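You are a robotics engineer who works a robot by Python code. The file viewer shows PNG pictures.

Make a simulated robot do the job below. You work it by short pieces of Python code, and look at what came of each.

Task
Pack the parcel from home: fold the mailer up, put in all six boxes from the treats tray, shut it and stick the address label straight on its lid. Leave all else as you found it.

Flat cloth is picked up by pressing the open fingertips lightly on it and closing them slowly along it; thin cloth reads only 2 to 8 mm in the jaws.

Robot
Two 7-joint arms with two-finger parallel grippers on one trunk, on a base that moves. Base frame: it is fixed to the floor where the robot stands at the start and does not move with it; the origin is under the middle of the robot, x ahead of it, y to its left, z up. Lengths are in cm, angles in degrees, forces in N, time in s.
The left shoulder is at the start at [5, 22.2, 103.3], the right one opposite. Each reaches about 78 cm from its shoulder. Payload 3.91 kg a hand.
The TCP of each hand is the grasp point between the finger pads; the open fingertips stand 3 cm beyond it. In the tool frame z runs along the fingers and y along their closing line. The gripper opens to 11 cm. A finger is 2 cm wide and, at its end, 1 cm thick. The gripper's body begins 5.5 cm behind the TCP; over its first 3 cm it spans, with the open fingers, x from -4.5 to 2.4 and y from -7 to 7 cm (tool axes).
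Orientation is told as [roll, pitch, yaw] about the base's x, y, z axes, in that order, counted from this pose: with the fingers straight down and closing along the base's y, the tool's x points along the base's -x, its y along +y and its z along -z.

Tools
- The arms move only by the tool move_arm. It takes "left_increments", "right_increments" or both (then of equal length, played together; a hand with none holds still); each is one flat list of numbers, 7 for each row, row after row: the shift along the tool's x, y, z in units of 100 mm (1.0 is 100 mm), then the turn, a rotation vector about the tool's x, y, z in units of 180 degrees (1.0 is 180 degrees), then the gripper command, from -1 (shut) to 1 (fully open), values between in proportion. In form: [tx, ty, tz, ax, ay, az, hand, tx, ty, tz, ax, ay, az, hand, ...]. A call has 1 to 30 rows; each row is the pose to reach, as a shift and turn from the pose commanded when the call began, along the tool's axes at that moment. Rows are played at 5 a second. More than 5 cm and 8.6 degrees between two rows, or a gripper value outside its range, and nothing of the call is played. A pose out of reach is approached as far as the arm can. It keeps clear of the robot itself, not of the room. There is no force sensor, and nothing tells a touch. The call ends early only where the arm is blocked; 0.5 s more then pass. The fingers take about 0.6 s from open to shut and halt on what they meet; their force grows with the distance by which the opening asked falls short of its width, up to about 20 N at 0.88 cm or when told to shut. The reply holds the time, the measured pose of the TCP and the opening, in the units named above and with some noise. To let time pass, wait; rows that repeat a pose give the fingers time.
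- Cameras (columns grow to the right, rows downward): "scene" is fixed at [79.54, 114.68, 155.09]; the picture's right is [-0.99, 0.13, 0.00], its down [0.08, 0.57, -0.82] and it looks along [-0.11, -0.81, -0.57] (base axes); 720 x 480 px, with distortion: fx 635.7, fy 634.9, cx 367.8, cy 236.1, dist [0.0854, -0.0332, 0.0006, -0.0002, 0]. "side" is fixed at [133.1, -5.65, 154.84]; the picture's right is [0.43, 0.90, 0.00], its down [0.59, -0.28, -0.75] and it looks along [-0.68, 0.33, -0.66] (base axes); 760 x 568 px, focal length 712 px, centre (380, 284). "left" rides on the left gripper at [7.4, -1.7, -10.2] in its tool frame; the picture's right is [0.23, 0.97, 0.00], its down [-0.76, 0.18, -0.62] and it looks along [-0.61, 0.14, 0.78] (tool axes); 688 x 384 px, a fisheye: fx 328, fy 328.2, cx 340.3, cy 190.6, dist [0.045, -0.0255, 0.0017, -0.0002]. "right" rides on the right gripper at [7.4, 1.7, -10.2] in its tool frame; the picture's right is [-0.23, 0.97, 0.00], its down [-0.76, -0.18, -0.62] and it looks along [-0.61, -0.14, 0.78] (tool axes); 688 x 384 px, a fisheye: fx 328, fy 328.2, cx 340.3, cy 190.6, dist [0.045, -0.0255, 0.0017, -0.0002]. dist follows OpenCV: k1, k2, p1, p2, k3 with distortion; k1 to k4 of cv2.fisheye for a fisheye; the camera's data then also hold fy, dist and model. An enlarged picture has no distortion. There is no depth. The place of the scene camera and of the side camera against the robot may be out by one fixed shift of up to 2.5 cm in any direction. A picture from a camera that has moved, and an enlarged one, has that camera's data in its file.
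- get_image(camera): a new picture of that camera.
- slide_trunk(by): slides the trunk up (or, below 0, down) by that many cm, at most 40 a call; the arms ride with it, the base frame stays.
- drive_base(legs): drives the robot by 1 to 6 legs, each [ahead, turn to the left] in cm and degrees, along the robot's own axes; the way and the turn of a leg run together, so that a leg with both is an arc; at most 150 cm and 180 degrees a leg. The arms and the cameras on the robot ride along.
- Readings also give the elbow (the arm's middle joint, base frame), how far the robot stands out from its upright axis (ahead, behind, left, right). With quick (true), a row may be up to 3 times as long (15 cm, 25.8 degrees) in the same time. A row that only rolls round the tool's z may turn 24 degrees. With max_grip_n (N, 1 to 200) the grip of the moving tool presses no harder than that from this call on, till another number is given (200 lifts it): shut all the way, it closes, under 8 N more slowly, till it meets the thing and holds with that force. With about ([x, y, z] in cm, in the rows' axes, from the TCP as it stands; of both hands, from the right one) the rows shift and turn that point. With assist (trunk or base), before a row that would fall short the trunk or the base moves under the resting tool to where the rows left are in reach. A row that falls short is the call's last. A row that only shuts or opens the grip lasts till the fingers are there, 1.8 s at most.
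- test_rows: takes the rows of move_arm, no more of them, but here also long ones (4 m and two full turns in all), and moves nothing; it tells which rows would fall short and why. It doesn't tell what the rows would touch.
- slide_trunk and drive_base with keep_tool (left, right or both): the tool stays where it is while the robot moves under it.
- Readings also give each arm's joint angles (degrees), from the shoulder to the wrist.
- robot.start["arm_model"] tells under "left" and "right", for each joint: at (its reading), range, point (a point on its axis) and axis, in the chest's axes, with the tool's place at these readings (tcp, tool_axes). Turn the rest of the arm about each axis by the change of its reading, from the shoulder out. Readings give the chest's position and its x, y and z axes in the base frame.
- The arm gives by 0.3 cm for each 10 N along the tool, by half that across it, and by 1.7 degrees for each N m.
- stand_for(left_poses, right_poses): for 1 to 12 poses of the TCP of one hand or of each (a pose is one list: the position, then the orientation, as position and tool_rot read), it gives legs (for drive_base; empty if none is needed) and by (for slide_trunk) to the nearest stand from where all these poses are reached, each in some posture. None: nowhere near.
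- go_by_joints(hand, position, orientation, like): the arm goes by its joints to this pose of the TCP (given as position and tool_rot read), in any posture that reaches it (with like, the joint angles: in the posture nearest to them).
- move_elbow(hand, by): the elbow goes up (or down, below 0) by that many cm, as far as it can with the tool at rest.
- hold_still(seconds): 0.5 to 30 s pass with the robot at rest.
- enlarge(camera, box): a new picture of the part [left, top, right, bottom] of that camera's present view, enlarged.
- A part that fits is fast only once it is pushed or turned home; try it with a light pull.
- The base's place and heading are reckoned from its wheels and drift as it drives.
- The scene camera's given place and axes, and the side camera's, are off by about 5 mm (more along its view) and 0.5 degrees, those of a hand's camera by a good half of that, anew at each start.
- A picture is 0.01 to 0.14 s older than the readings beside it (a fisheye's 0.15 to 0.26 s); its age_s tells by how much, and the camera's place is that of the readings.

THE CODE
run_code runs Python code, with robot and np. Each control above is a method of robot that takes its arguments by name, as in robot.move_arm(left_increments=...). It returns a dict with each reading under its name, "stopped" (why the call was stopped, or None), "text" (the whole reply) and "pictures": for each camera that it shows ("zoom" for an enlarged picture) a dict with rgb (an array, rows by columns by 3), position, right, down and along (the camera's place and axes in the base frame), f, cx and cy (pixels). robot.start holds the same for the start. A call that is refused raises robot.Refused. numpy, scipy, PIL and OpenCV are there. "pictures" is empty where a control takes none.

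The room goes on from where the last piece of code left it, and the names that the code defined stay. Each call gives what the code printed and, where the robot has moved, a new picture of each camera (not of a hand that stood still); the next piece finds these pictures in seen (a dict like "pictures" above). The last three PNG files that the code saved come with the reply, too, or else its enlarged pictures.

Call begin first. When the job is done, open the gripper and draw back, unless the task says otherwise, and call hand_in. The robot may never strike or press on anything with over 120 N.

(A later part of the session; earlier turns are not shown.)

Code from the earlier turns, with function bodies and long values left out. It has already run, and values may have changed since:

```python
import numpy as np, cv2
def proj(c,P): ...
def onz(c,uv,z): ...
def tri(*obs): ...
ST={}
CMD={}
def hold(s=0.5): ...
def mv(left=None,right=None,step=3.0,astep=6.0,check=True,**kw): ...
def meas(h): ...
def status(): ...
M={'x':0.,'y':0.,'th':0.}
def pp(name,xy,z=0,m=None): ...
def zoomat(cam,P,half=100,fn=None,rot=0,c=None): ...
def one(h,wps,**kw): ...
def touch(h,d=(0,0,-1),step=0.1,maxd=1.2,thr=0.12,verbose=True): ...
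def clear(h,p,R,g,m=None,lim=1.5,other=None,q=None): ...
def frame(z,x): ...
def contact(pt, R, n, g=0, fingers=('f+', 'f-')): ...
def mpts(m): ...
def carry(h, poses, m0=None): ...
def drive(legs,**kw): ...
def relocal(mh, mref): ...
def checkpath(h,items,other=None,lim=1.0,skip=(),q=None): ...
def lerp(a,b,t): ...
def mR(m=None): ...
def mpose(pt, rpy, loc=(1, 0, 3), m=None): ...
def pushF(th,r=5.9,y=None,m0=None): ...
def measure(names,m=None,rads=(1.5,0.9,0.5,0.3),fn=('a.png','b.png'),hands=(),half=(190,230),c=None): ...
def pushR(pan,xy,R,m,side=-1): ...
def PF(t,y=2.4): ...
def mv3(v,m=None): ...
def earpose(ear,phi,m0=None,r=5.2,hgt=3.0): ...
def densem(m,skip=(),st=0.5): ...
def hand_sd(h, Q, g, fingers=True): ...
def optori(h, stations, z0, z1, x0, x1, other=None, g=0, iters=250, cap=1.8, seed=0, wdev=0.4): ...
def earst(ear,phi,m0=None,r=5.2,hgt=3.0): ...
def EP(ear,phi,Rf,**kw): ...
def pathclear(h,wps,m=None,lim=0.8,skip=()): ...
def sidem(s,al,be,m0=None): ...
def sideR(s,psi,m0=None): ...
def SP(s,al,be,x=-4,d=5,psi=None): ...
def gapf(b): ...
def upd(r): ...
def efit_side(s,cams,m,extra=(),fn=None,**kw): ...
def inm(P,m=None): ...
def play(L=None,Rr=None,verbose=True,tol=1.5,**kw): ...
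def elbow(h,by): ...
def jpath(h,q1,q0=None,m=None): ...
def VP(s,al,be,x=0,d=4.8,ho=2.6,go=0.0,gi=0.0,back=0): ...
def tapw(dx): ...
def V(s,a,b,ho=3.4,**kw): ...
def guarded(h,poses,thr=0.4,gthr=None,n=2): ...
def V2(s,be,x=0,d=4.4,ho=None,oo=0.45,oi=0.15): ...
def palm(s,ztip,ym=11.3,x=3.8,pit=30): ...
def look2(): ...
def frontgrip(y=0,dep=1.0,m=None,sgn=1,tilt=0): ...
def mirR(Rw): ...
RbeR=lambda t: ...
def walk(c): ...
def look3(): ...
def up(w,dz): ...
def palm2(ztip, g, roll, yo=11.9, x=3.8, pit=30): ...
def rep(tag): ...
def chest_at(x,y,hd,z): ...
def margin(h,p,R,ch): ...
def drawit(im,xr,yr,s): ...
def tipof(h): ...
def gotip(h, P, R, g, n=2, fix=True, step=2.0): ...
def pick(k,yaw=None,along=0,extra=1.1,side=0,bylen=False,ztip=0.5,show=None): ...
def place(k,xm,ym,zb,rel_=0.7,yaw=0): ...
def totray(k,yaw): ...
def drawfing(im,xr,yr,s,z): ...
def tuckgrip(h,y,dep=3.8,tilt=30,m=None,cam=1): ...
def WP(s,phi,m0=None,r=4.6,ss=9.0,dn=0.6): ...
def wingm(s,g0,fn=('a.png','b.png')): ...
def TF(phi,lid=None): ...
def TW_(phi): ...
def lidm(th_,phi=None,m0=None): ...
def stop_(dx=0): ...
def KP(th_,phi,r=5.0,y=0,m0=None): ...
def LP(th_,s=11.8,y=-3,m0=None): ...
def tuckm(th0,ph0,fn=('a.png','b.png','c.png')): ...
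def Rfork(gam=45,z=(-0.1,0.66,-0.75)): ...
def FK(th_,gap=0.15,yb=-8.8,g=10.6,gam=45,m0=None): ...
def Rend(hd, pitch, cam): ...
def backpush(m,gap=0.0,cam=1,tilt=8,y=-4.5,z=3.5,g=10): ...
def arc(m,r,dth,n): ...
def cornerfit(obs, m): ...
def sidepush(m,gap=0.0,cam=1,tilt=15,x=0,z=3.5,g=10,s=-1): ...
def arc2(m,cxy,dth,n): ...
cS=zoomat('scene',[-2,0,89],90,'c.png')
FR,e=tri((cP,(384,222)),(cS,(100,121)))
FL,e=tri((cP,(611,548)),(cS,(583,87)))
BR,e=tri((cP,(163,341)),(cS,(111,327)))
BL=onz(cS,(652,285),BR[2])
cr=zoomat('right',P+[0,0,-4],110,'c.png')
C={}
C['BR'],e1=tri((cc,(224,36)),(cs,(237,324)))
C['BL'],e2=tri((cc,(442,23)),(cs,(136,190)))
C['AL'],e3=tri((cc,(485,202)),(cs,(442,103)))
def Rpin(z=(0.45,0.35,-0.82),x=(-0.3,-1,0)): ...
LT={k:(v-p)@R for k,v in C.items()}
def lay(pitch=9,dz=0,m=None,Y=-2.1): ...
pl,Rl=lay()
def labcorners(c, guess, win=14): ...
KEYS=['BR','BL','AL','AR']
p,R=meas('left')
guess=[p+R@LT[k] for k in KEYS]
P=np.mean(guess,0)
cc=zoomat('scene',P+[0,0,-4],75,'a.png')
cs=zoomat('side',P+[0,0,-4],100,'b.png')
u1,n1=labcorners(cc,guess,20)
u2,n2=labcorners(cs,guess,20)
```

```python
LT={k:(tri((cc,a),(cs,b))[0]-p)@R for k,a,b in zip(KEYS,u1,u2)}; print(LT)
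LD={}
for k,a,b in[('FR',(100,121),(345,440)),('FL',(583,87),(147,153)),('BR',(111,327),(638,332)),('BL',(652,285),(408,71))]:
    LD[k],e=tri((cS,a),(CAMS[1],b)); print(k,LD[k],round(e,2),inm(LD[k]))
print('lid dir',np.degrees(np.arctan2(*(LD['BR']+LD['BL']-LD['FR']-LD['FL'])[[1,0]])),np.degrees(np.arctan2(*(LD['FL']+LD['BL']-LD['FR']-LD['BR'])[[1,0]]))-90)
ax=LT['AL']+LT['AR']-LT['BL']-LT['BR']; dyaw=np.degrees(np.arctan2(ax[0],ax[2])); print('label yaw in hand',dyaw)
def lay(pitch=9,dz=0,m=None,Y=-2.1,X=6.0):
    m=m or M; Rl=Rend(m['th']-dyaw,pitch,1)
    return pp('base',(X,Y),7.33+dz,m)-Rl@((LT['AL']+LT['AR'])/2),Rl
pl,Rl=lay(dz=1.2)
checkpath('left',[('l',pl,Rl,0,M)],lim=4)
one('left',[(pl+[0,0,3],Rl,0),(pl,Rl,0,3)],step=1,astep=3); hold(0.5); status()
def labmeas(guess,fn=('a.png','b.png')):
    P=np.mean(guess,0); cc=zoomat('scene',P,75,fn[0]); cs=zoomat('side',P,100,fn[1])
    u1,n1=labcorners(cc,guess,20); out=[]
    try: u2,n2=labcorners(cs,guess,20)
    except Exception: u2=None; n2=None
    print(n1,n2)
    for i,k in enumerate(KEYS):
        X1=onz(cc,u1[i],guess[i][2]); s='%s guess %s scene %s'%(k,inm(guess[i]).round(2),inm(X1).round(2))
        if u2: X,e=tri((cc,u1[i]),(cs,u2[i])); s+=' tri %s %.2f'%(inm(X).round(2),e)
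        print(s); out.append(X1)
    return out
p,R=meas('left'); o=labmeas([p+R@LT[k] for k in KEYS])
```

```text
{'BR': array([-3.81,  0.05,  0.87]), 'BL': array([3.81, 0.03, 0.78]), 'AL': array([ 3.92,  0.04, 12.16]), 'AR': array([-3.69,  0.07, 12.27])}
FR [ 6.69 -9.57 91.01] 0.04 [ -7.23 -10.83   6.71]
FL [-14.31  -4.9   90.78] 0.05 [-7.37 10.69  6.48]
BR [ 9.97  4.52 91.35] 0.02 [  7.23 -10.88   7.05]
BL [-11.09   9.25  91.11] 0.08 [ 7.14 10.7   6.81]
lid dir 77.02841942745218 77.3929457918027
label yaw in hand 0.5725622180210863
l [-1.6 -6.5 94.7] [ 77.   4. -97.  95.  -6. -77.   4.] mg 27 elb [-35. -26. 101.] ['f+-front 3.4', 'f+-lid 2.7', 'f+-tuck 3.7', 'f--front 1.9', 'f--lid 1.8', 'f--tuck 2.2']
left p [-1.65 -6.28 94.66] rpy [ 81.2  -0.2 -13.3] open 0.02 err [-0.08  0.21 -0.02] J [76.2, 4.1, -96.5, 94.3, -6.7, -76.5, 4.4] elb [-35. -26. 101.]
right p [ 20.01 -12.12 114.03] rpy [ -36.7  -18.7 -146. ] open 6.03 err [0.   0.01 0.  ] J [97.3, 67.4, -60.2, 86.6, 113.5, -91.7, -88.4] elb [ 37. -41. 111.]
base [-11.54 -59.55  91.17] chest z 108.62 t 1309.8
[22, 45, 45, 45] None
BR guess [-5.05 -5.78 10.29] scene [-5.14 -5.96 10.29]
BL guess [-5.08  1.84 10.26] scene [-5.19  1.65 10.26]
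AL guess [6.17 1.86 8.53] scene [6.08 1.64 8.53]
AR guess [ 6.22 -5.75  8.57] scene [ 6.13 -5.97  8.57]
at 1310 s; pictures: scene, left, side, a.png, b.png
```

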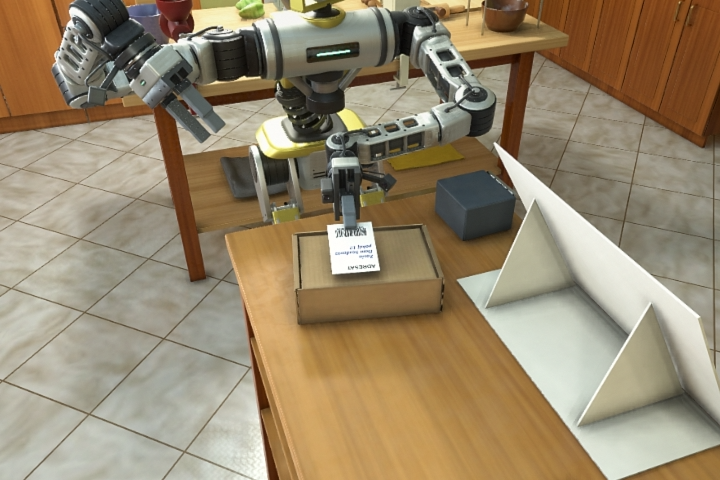

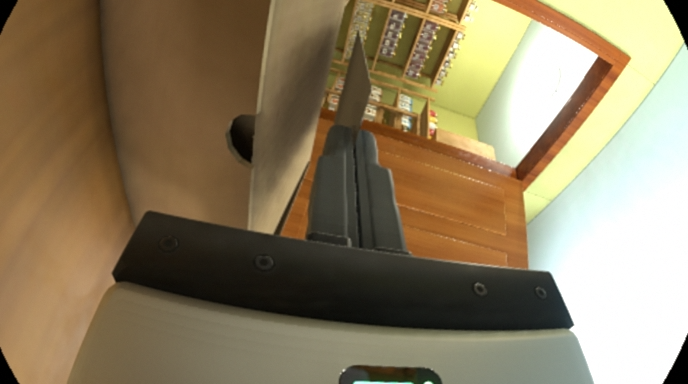

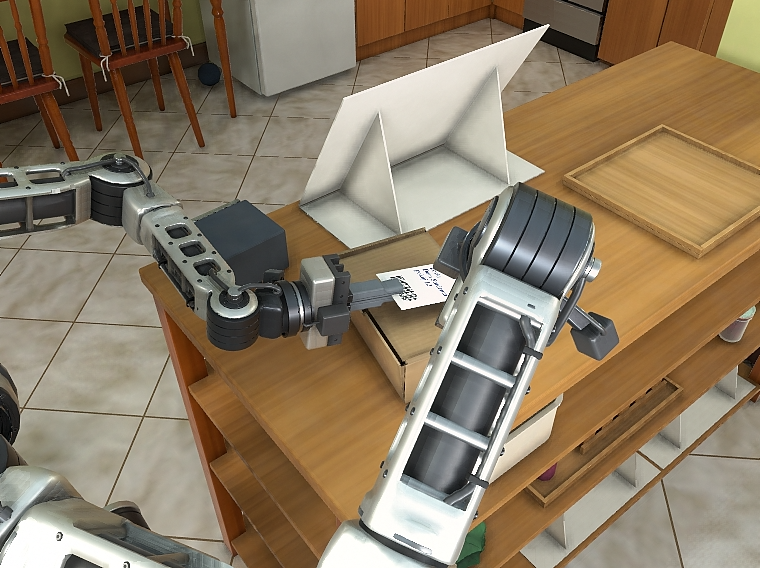

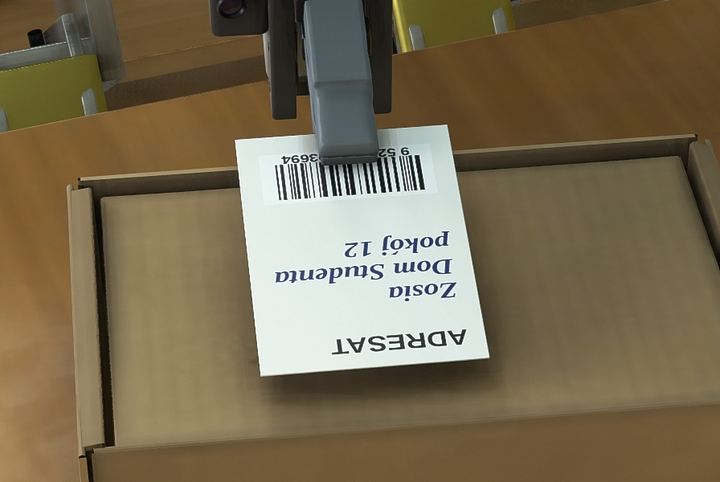

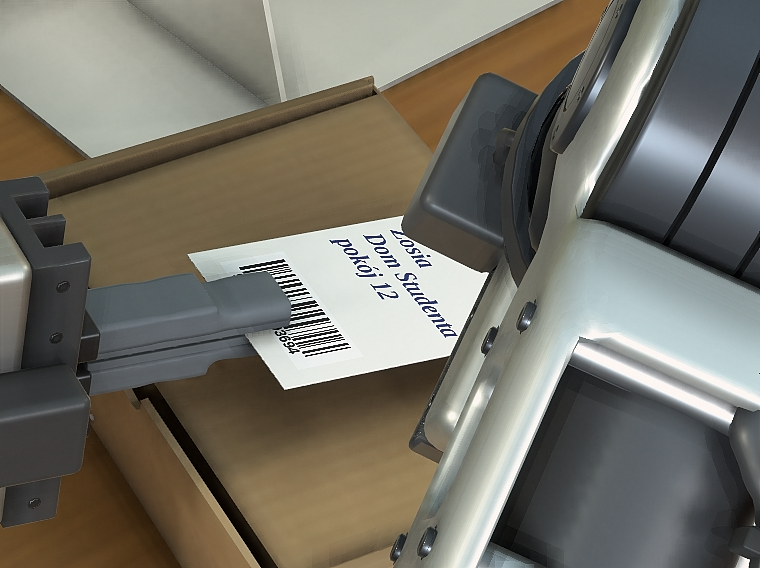

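```python
Rp=Rpin((0.15,0.57,-0.8),(1,0,0))
def pin(X,Y,z,R=None,g=0): 
    R=Rp if R is None else R
    return contact(pp('base',(X,Y),z),R,(0,0,-1),g)
one('left',[(CMD['left'][0]+mv3([-0.45,0,-0.9]),None,0,3)],step=0.5)
wr=[(pin(4.6,-6,16),Rp,0),(pin(4.6,-2.1,9.6),Rp,0,3)]
checkpath('right',[(i,w[0],w[1],0,M) for i,w in enumerate(wr)],other=tuple(CMD['left']),lim=6,skip=('f+-','f--'))
if pathclear('right',wr)>1: one('right',wr,step=2)
hold(0.5); status()
p,R=meas('left'); G=[p+R@LT[k] for k in KEYS]; print([inm(g).round(2) for g in G])
zoomat('left',(G[2]+G[3])/2,80,'a.png'); zoomat('right',np.mean(G,0),160,'b.png'); zoomat('scene',np.mean(G,0),75,'c.png')
```

```text
0 [  5.7   2.8 103.4] [  91.   34.  -69.   58.  101.  -79. -139.] mg 33 elb [ 25. -28. 110.] []
1 [ 1.9  3.7 97. ] [  85.   30.  -71.   59.   98.  -72. -138.] mg 34 elb [ 23. -27. 107.] []
right path clearance min 2.2 at 31/32 
left p [-1.83 -6.8  93.81] rpy [ 81.2  -0.2 -13.3] open 0.02 err [-0.16  0.12  0.03] J [74.9, 4.2, -97.4, 94.6, -8.3, -77.0, 5.3] elb [-35. -27. 100.]
right p [ 1.97  3.79 97.09] rpy [ -35.6    6.9 -107.8] open 0.0 err [0.08 0.13 0.07] J [83.3, 29.6, -67.7, 58.7, 95.8, -73.2, -137.7] elb [ 23. -27. 106.]
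base [-11.54 -59.55  91.17] chest z 108.81 t 1314.9
[array([-5.6 , -5.73,  9.44]), array([-5.64,  1.89,  9.41]), array([5.61, 1.91, 7.68]), array([ 5.67, -5.7 ,  7.72])]
at 1315 s; pictures: scene, right, left, side, a.png, b.png, c.png
```

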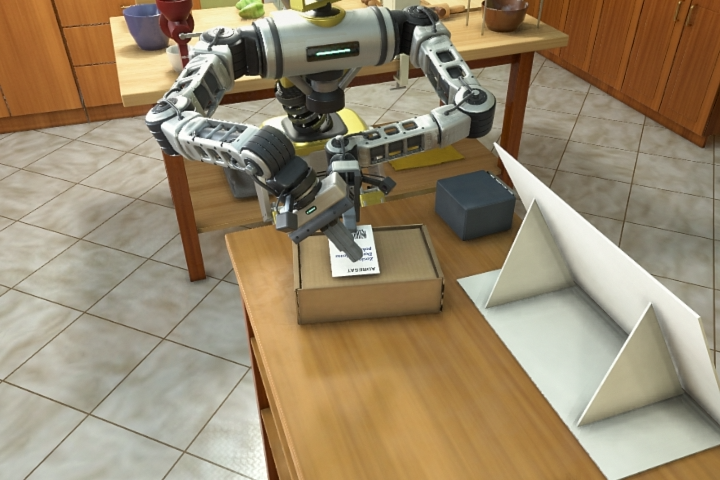

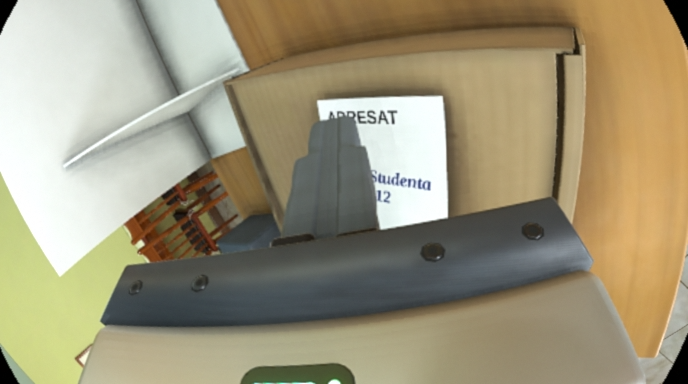

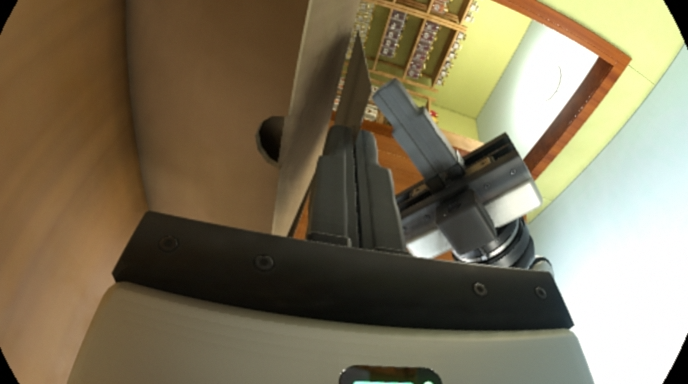

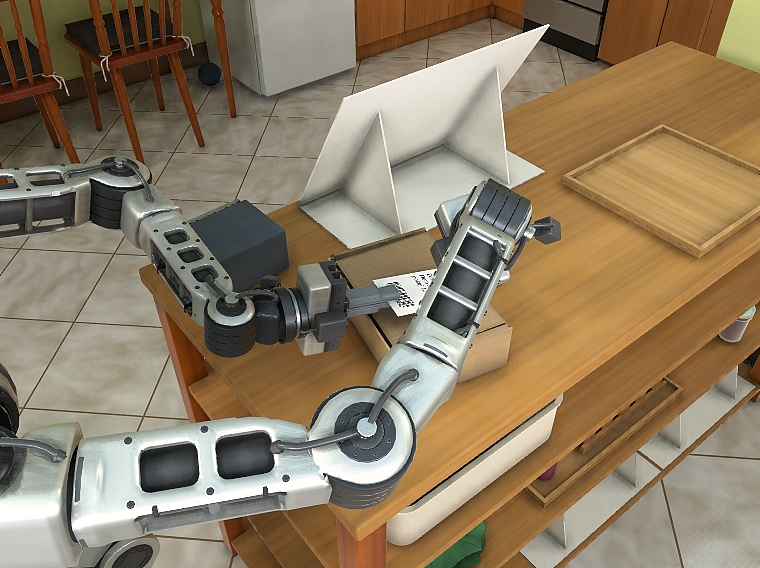

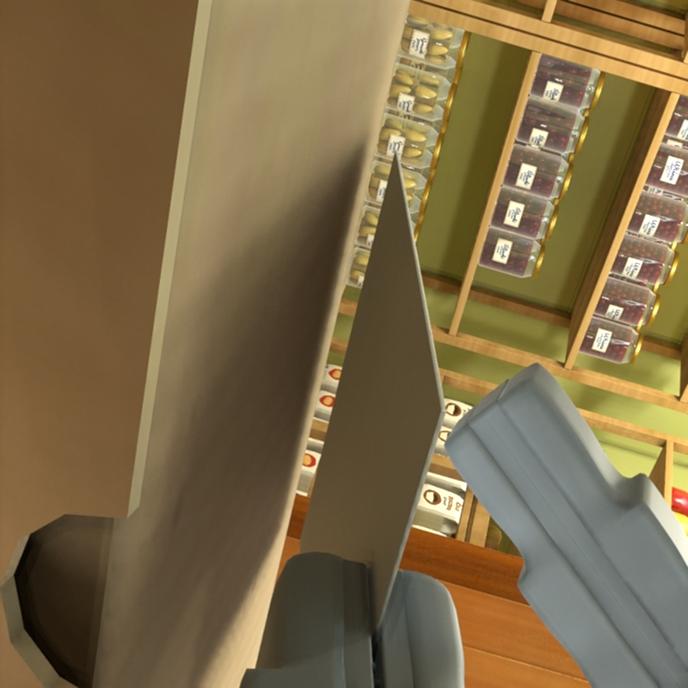

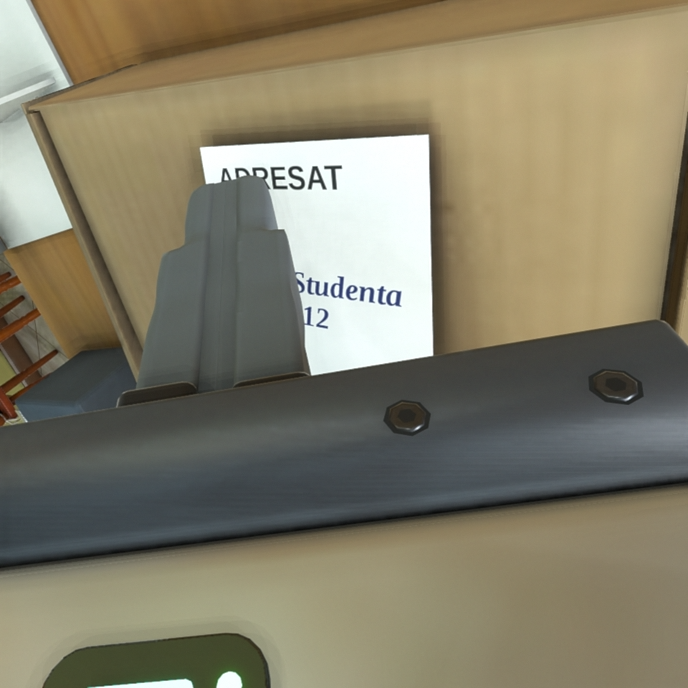

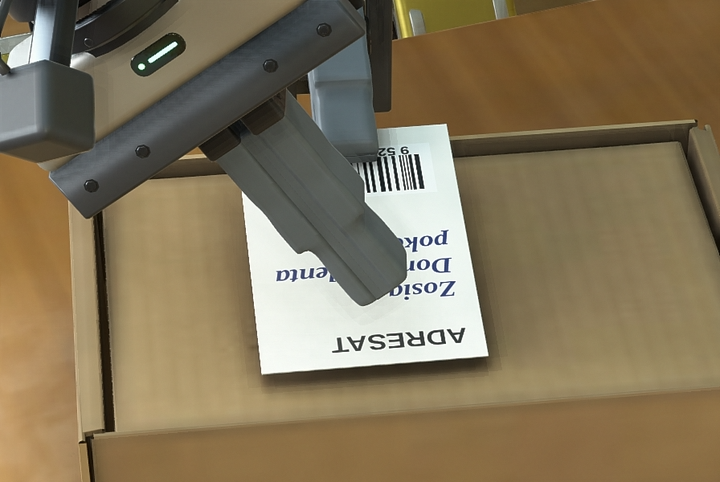

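```python
one('left',[(CMD['left'][0]+[0,0,-0.52],None,0,4)],step=0.2); hold(0.5)
p,R=meas('left'); G=[p+R@LT[k] for k in KEYS]; print([inm(g).round(2) for g in G])
zoomat('left',(G[2]+G[3])/2,80,'a.png')
one('right',[(pin(4.5,-2.1,7.8),Rp,0,3)],step=0.5)
r=touch('right',(0,0,-1),step=0.1,maxd=1.2,thr=0.14)
print(r,inm(meas('right')[0])-inm(pin(4.5,-2.1,0)))
zoomat('left',(G[2]+G[3])/2,80,'b.png'); zoomat('right',np.mean(G,0),160,'c.png'); status()
```

```text
[array([-5.57, -5.8 ,  8.88]), array([-5.6 ,  1.83,  8.84]), array([5.65, 1.84, 7.13]), array([ 5.7 , -5.77,  7.17])]
touch right e0 -0.03 [(-95.14, 0.01), (-94.94, 0.11), (-94.94, 0.01), (-94.83, 0.02), (-94.83, -0.08), (-94.8, -0.15)]
True [0.04 0.02 7.38]
left p [-1.75 -6.8  93.24] rpy [ 81.2  -0.2 -13.3] open 0.02 err [-0.08  0.13 -0.02] J [74.3, 4.0, -97.8, 94.0, -9.0, -76.7, 5.8] elb [-34. -26. 101.]
right p [ 1.86  3.62 94.8 ] rpy [ -35.7    6.9 -108. ] open 0.0 err [-0.01  0.05  0.18] J [80.6, 30.1, -67.6, 59.7, 94.9, -71.0, -138.3] elb [ 23. -28. 105.]
base [-11.54 -59.55  91.17] chest z 108.82 t 1321.4
at 1321 s; pictures: scene, right, left, side, a.png, b.png, c.png
```

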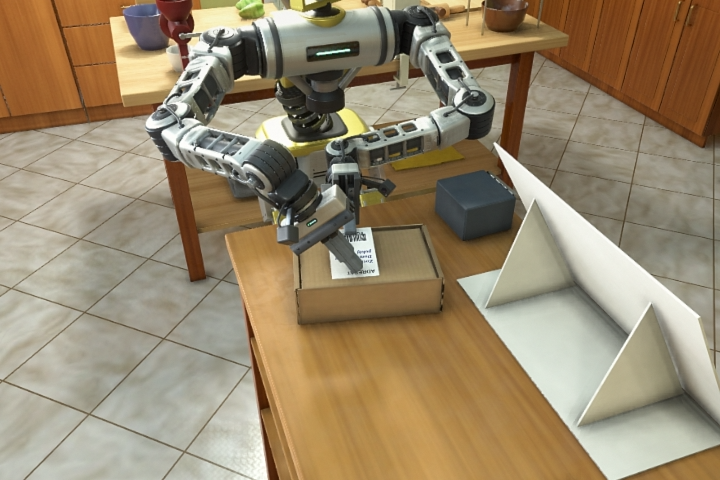

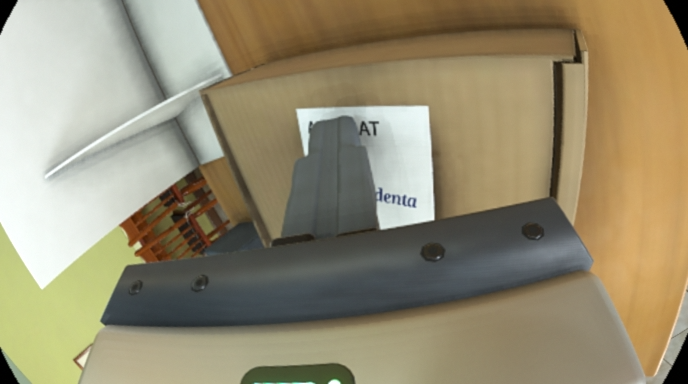

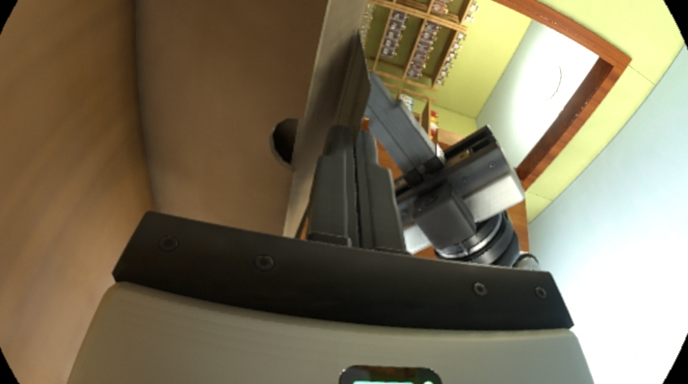

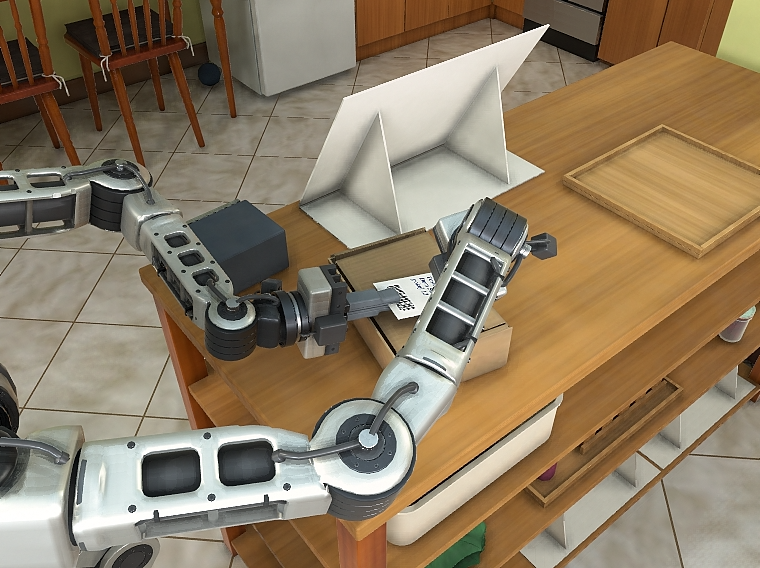

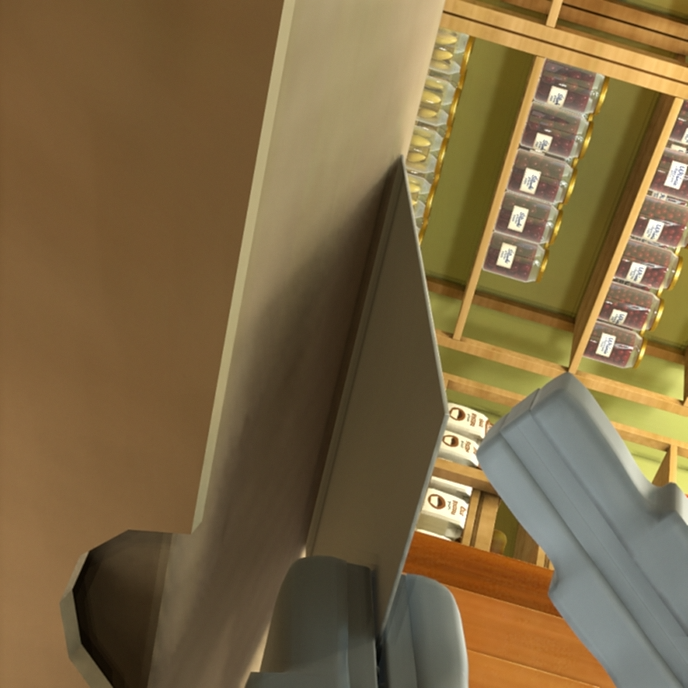

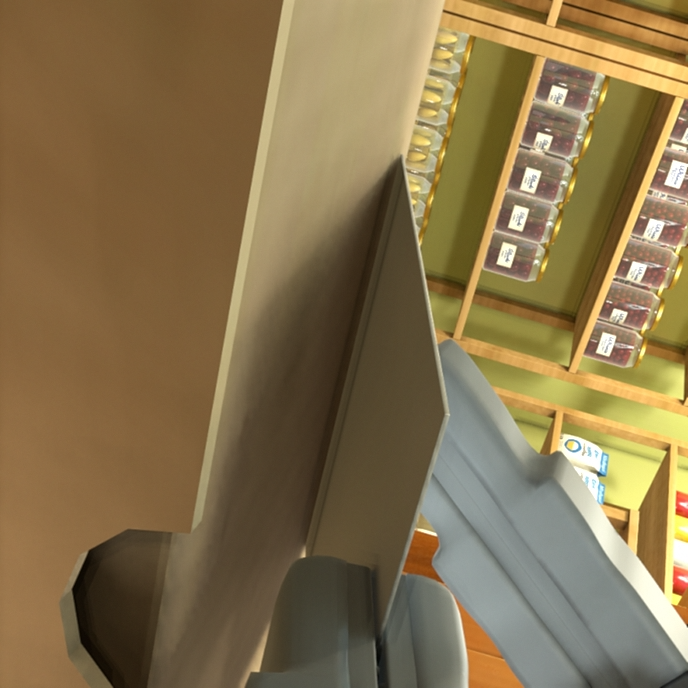

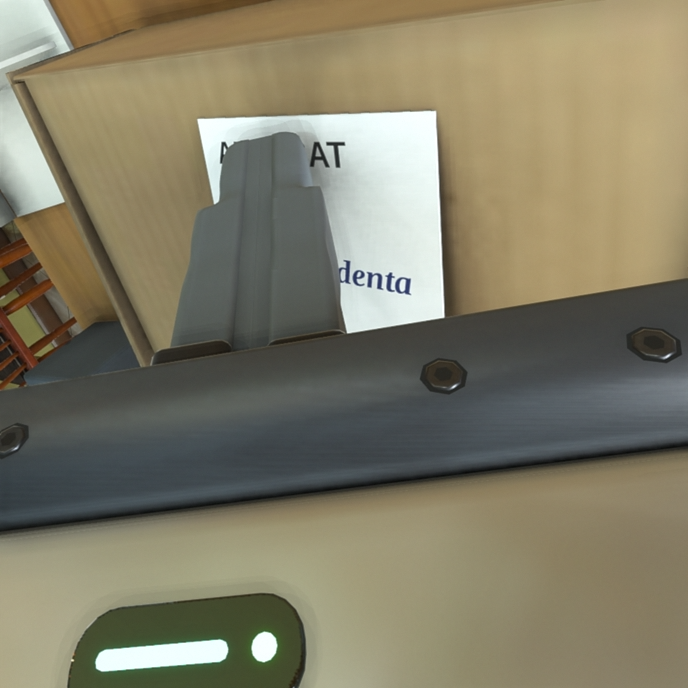

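```python
one('right',[(CMD['right'][0]+[0,0,-0.1],None,0,2)],check=False)
one('left',[(CMD['left'][0],None,0.7,5)],check=False); hold(0.5); print(ST['left_opening'],meas('left')[0]-CMD['left'][0],meas('right')[0]-CMD['right'][0])
zoomat('scene',np.mean(G,0),75,'a.png')
p0=CMD['left'][0].copy(); Rl=CMD['left'][1]
mv(left=[(p0+mv3([-1.5,0,0.05]),None,0.7),(p0+mv3([-3.4,0,0.15]),None,0.7,2)],right=[(CMD['right'][0]+[0,0,-0.1],None,0,8)],step=0.25)
hold(1); status()
zoomat('scene',np.mean(G,0),75,'b.png'); zoomat('left',np.mean(G,0),130,'c.png')
```

```text
0.66 [-0.08  0.1  -0.03] [-0.09  0.1   0.11]
left p [ -2.63 -10.03  93.39] rpy [ 81.3  -0.2 -13.3] open 0.65 err [-0.2   0.21 -0.02] J [73.2, 5.8, -98.2, 101.9, -10.4, -83.0, 5.1] elb [-36. -27. 100.]
right p [ 1.95  3.52 94.37] rpy [ -35.8    6.9 -107.9] open 0.0 err [ 0.08 -0.05 -0.05] J [80.3, 30.2, -67.7, 59.9, 94.8, -70.8, -138.3] elb [ 24. -28. 105.]
base [-11.54 -59.55  91.17] chest z 108.81 t 1328.0
at 1328 s; pictures: scene, right, left, side, a.png, b.png, c.png
```

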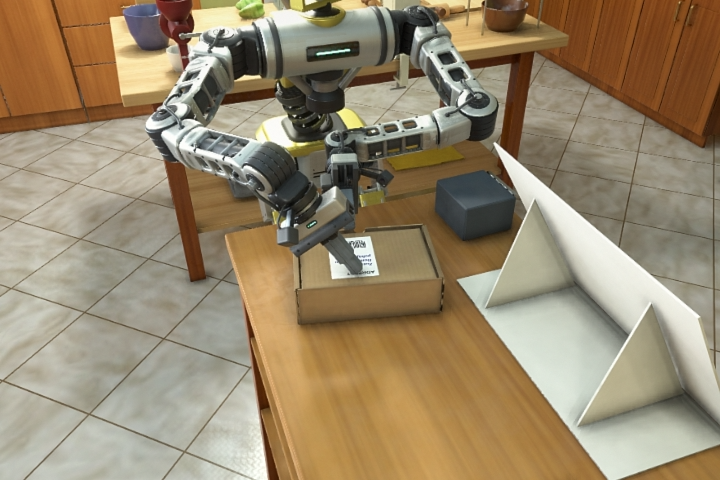

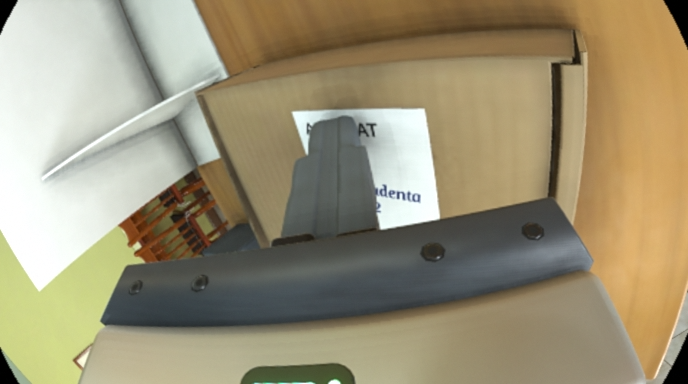

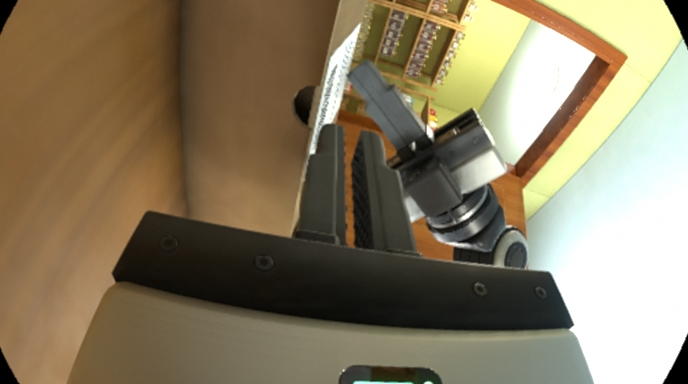

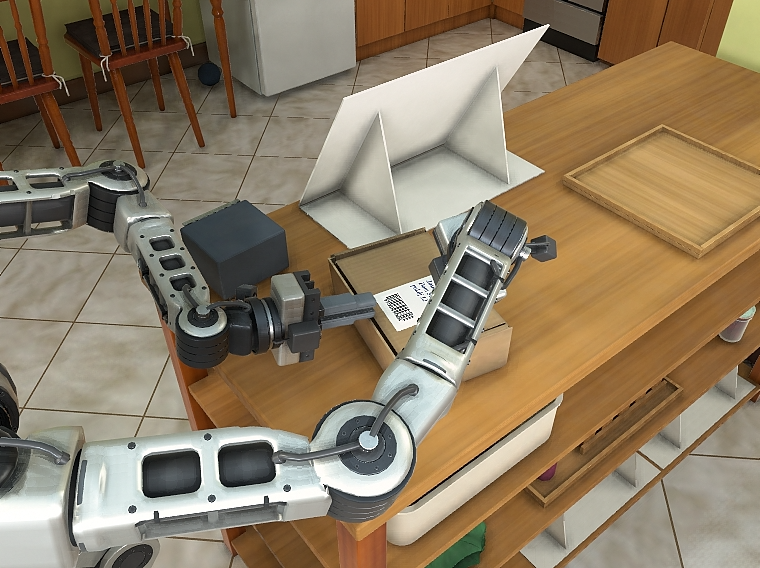

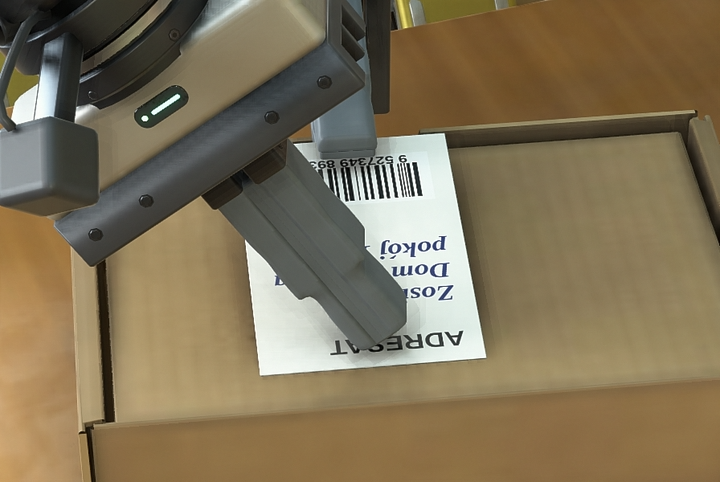

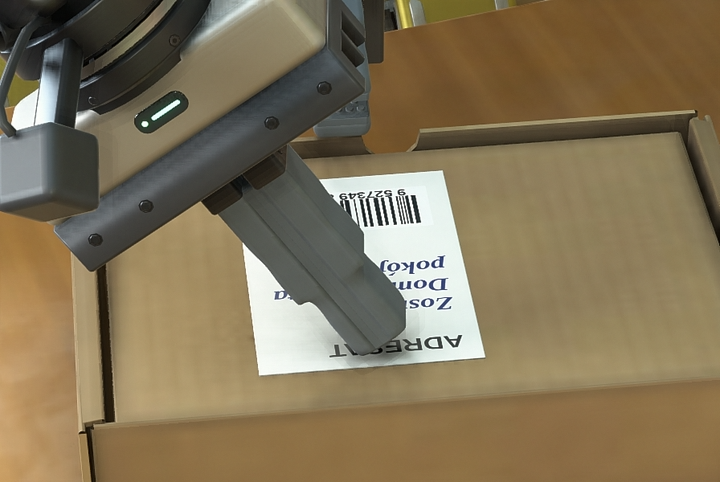

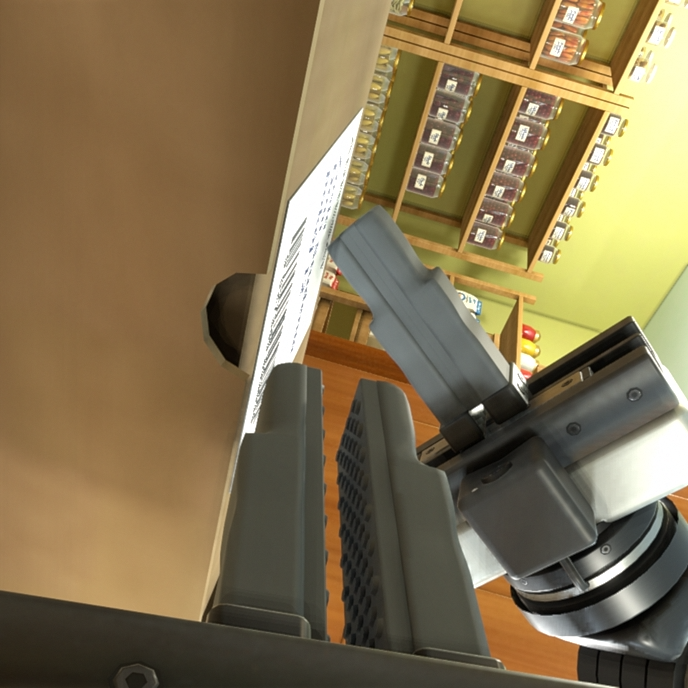

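```python
p0=CMD['left'][0].copy()
one('left',[(p0+mv3([-1.5,0,1.5]),None,0.7),(p0+mv3([-2,4,12]),None,4),(p0+mv3([-2,12,16]),None,8)],step=1.5)
def press(X,Y,extra=0.25,t=1.5):
    z0=7.0+(X-4.5)*0.03
    one('right',[(pin(X,Y,z0+1.3),Rp,0,2),(pin(X,Y,z0+0.25),Rp,0,3)],step=1.5)
    hold(0.5); e0=(meas('right')[0]-CMD['right'][0])[2]; log=[]
    for i in range(8):
        one('right',[(CMD['right'][0]+[0,0,-0.12],None,None,2)],check=False)
        e=(meas('right')[0]-CMD['right'][0])[2]-e0
        if e>extra: break
    hold(t); e=(meas('right')[0]-CMD['right'][0])[2]-e0
    print(X,Y,'tip z %.2f'%((inm(meas('right')[0])-inm(pin(X,Y,0)))[2]),'give %.2f'%e,i)
    one('right',[(CMD['right'][0]+[0,0,1.5],None,None,2)],check=False)
# press where the finger stands first
one('right',[(CMD['right'][0]+[0,0,-0.25],None,None,3)],check=False); hold(1.5); print(meas('right')[0]-CMD['right'][0])
one('right',[(CMD['right'][0]+[0,0,1.5],None,None,2)],check=False)
for X,Y in[(0,-2.1),(-4,-2.1)]: press(X,Y)
zoomat('scene',np.mean(G,0),75,'a.png'); zoomat('right',np.mean(G,0),160,'b.png'); status()
```

```text
[ 0.26 -0.02  0.16]
0 -2.1 tip z 6.85 give 0.32 5
-4 -2.1 tip z 6.79 give 0.27 3
left p [-14.83  -9.41 109.53] rpy [ 81.1  -0.2 -13.7] open 8.06 err [-0.26  0.1   0.12] J [89.5, 30.3, -80.7, 123.0, 15.2, -79.6, -9.5] elb [-48. -29. 108.]
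right p [ 0.12 -4.63 95.49] rpy [ -35.8    7.  -107.9] open 0.0 err [0.15 0.09 0.06] J [79.5, 42.5, -69.9, 89.3, 92.7, -67.9, -119.6] elb [ 28. -31. 105.]
base [-11.54 -59.55  91.17] chest z 108.16 t 1349.5
at 1350 s; pictures: scene, right, left, side, a.png, b.png
```

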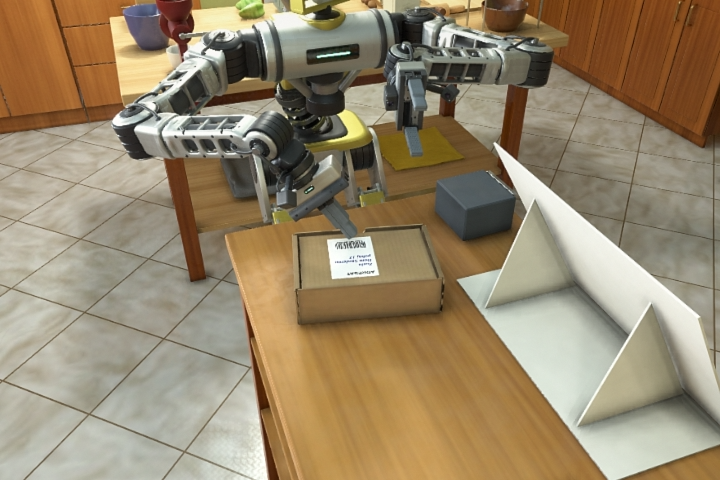

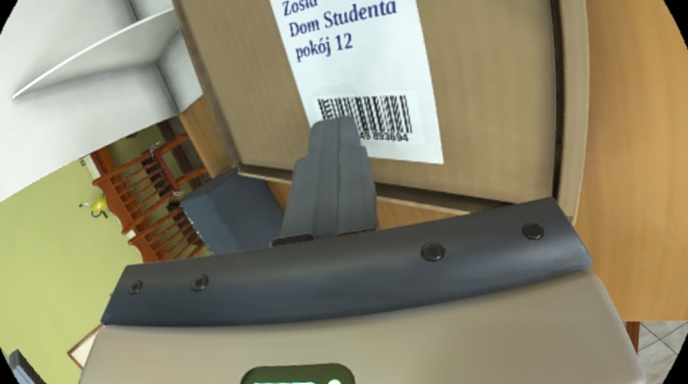

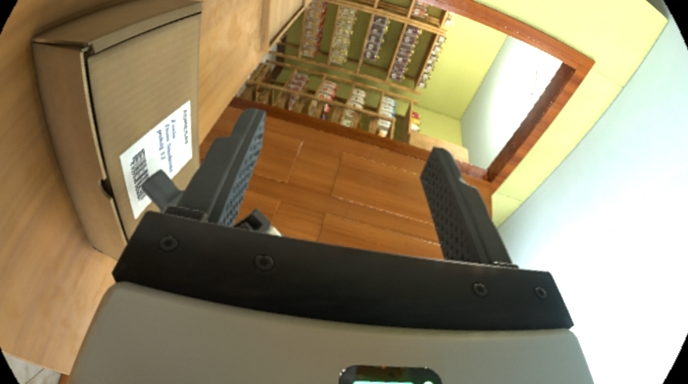

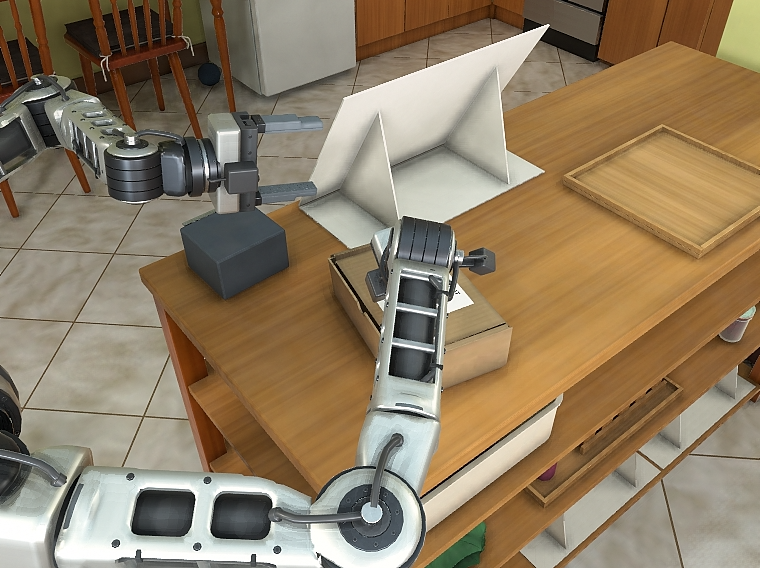

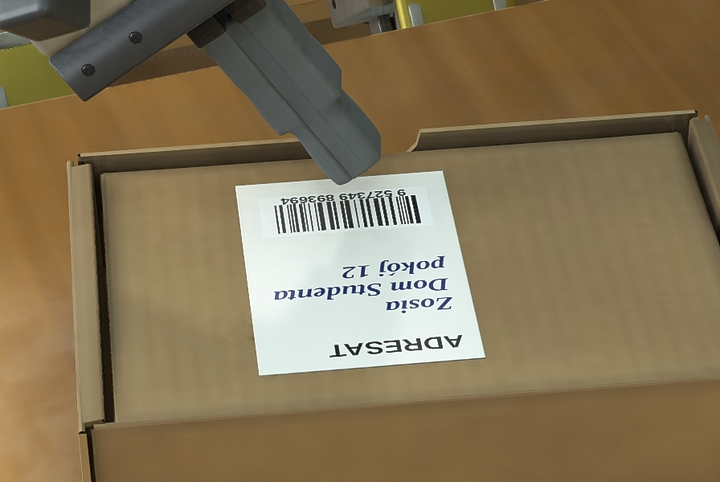

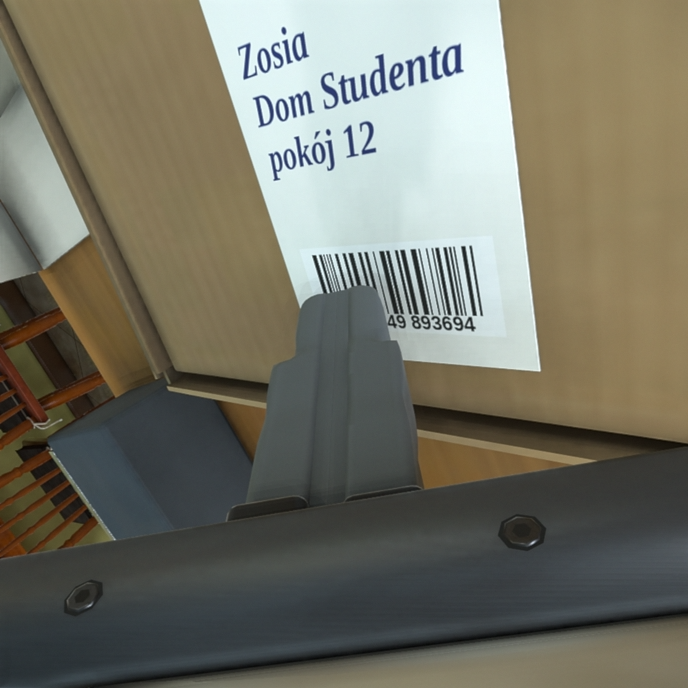

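```python
for X,Y in[(-4.2,-4.9),(0,-4.9),(4.3,-4.9),(4.3,0.6),(0,0.6),(-4.2,0.6)]: press(X,Y,t=1.0)
c0=zoomat('scene',np.mean(G,0),75,'a.png')
# light rub down the middle, from the hinge end to the front
zl=lambda X:6.88+X*0.022
one('right',[(pin(4.3,-2.1,zl(4.3)+1.3),Rp,0,2),(pin(4.3,-2.1,zl(4.3)-0.15),Rp,0,4)],step=1.0)
print(meas('right')[0]-CMD['right'][0])
one('right',[(pin(-4,-2.1,zl(-4)-0.15),Rp,0,2)],step=0.5,check=False); print(meas('right')[0]-CMD['right'][0])
one('right',[(CMD['right'][0]+[0,0,3],None,0,2)])
c1=zoomat('scene',np.mean(G,0),75,'b.png')
Gf=[pp('base',xy,z) for xy,z in[((-5.7,-5.95),6.7),((-5.7,1.65),6.65),((5.65,1.65),6.9),((5.65,-5.95),6.95)]]
for c in(c0,c1):
    u,n=labcorners(c,Gf,20); print(np.round(u,1).tolist(),n)
```

```text
-4.2 -4.9 tip z 6.48 give 0.24 5
0 -4.9 tip z 6.80 give 0.30 4
4.3 -4.9 tip z 6.80 give 0.33 6
4.3 0.6 tip z 6.86 give 0.33 4
0 0.6 tip z 6.69 give 0.29 5
-4.2 0.6 tip z 6.65 give 0.33 4
[0.11 0.26 0.12]
[0.02 0.4  0.19]
[[234.6, 185.6], [441.9, 170.2], [485.1, 356.9], [258.8, 375.1]] [34, 42, 45, 45]
Traceback (most recent call last):
  File "code232", line 12, in <module>
    u,n=labcorners(c,Gf,20); print(np.round(u,1).tolist(),n)
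        ~~~~~~~~~~^^^^^^^^^
  File "code226", line 18, in labcorners
    Q=pts[best]; mu=Q.mean(0); tt=np.linalg.svd(Q-mu)[2][0]; Ls.append((mu,tt,len(Q)))
                                  ~~~~~~~~~~~~~~~~~~~~~~^^^
IndexError: index 0 is out of bounds for axis 0 with size 0
at 1399 s; pictures: scene, right, side, a.png, b.png
```

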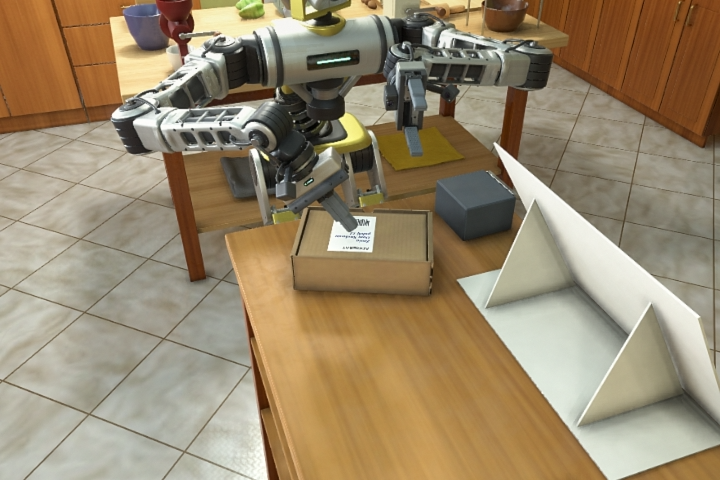

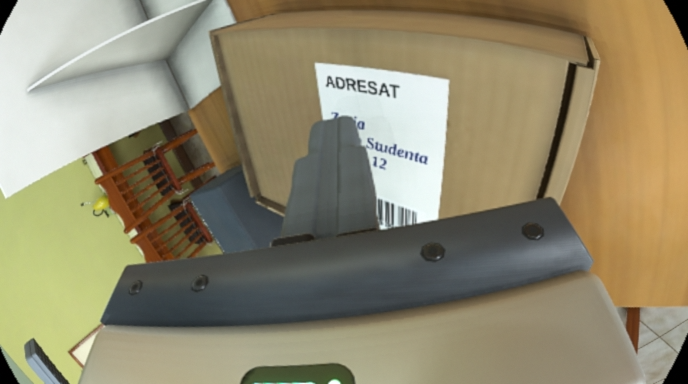

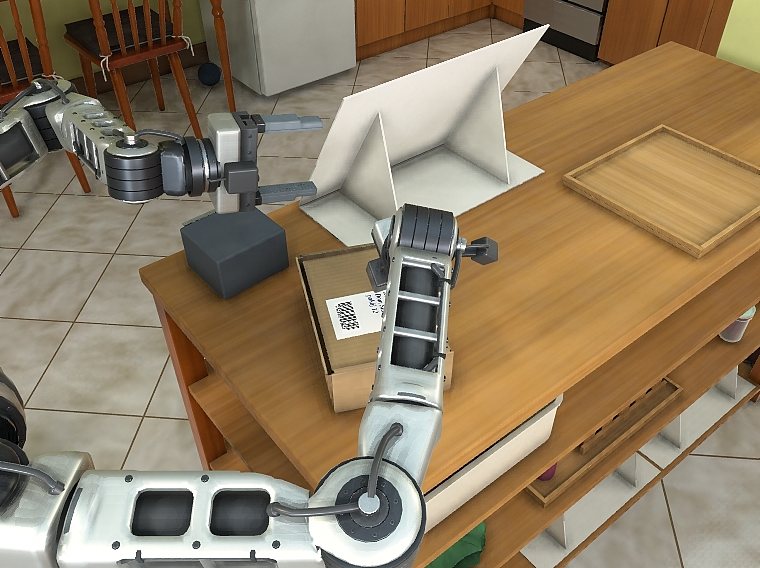

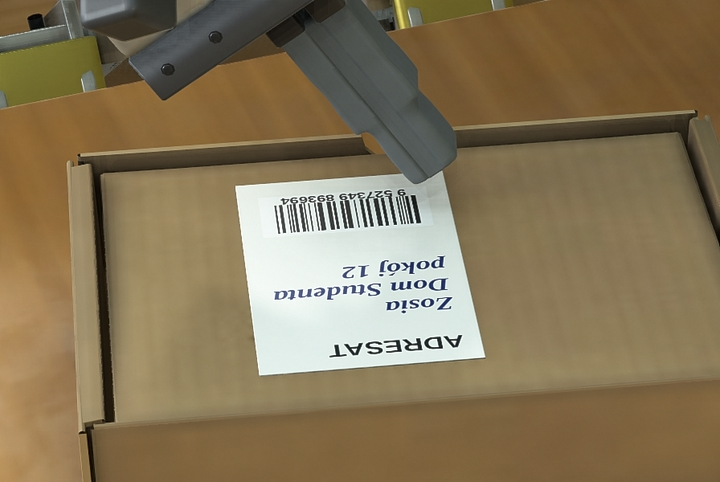

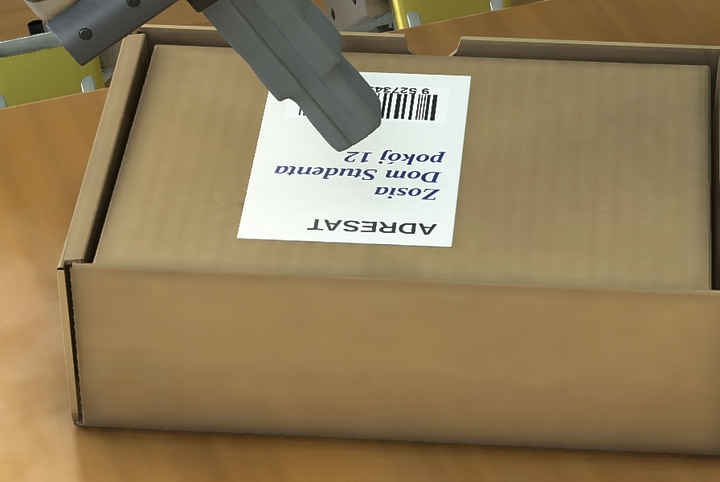

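```python
one('right',[(CMD['right'][0]+[0,0,6],None,0),(np.array([24,-22,112.]),None,9)])
one('left',[(np.array([-28,-20,113.]),None,9)])
hold(30); status()
cc=zoomat('scene',[-4,-8,89],85,'a.png'); cs=zoomat('side',[-4,-8,89],130,'b.png')
```

```text
left hand would fall short: row 5, 6 (row 5: joint 4 at its end (1 is at the shoulder); short by 1.7 cm and 0.0 degrees; the last pose is in reach with the trunk moved by -5.0 cm; with assist the robot looks for a place from which the rows are in reach)
Traceback (most recent call last):
  File "code233", line 2, in <module>
    one('left',[(np.array([-28,-20,113.]),None,9)])
    ~~~^^^^^^^^^^^^^^^^^^^^^^^^^^^^^^^^^^^^^^^^^^^^
  File "code27", line 2, in one
    def one(h,wps,**kw): return mv(**{h:wps},**kw)
                                ~~^^^^^^^^^^^^^^^^
  File "code22", line 14, in mv
    if not ok: print(t); raise RuntimeError('not in reach, nothing moved')
                         ^^^^^^^^^^^^^^^^^^^^^^^^^^^^^^^^^^^^^^^^^^^^^^^^^
RuntimeError: not in reach, nothing moved
at 1402 s; pictures: scene, right, side
```

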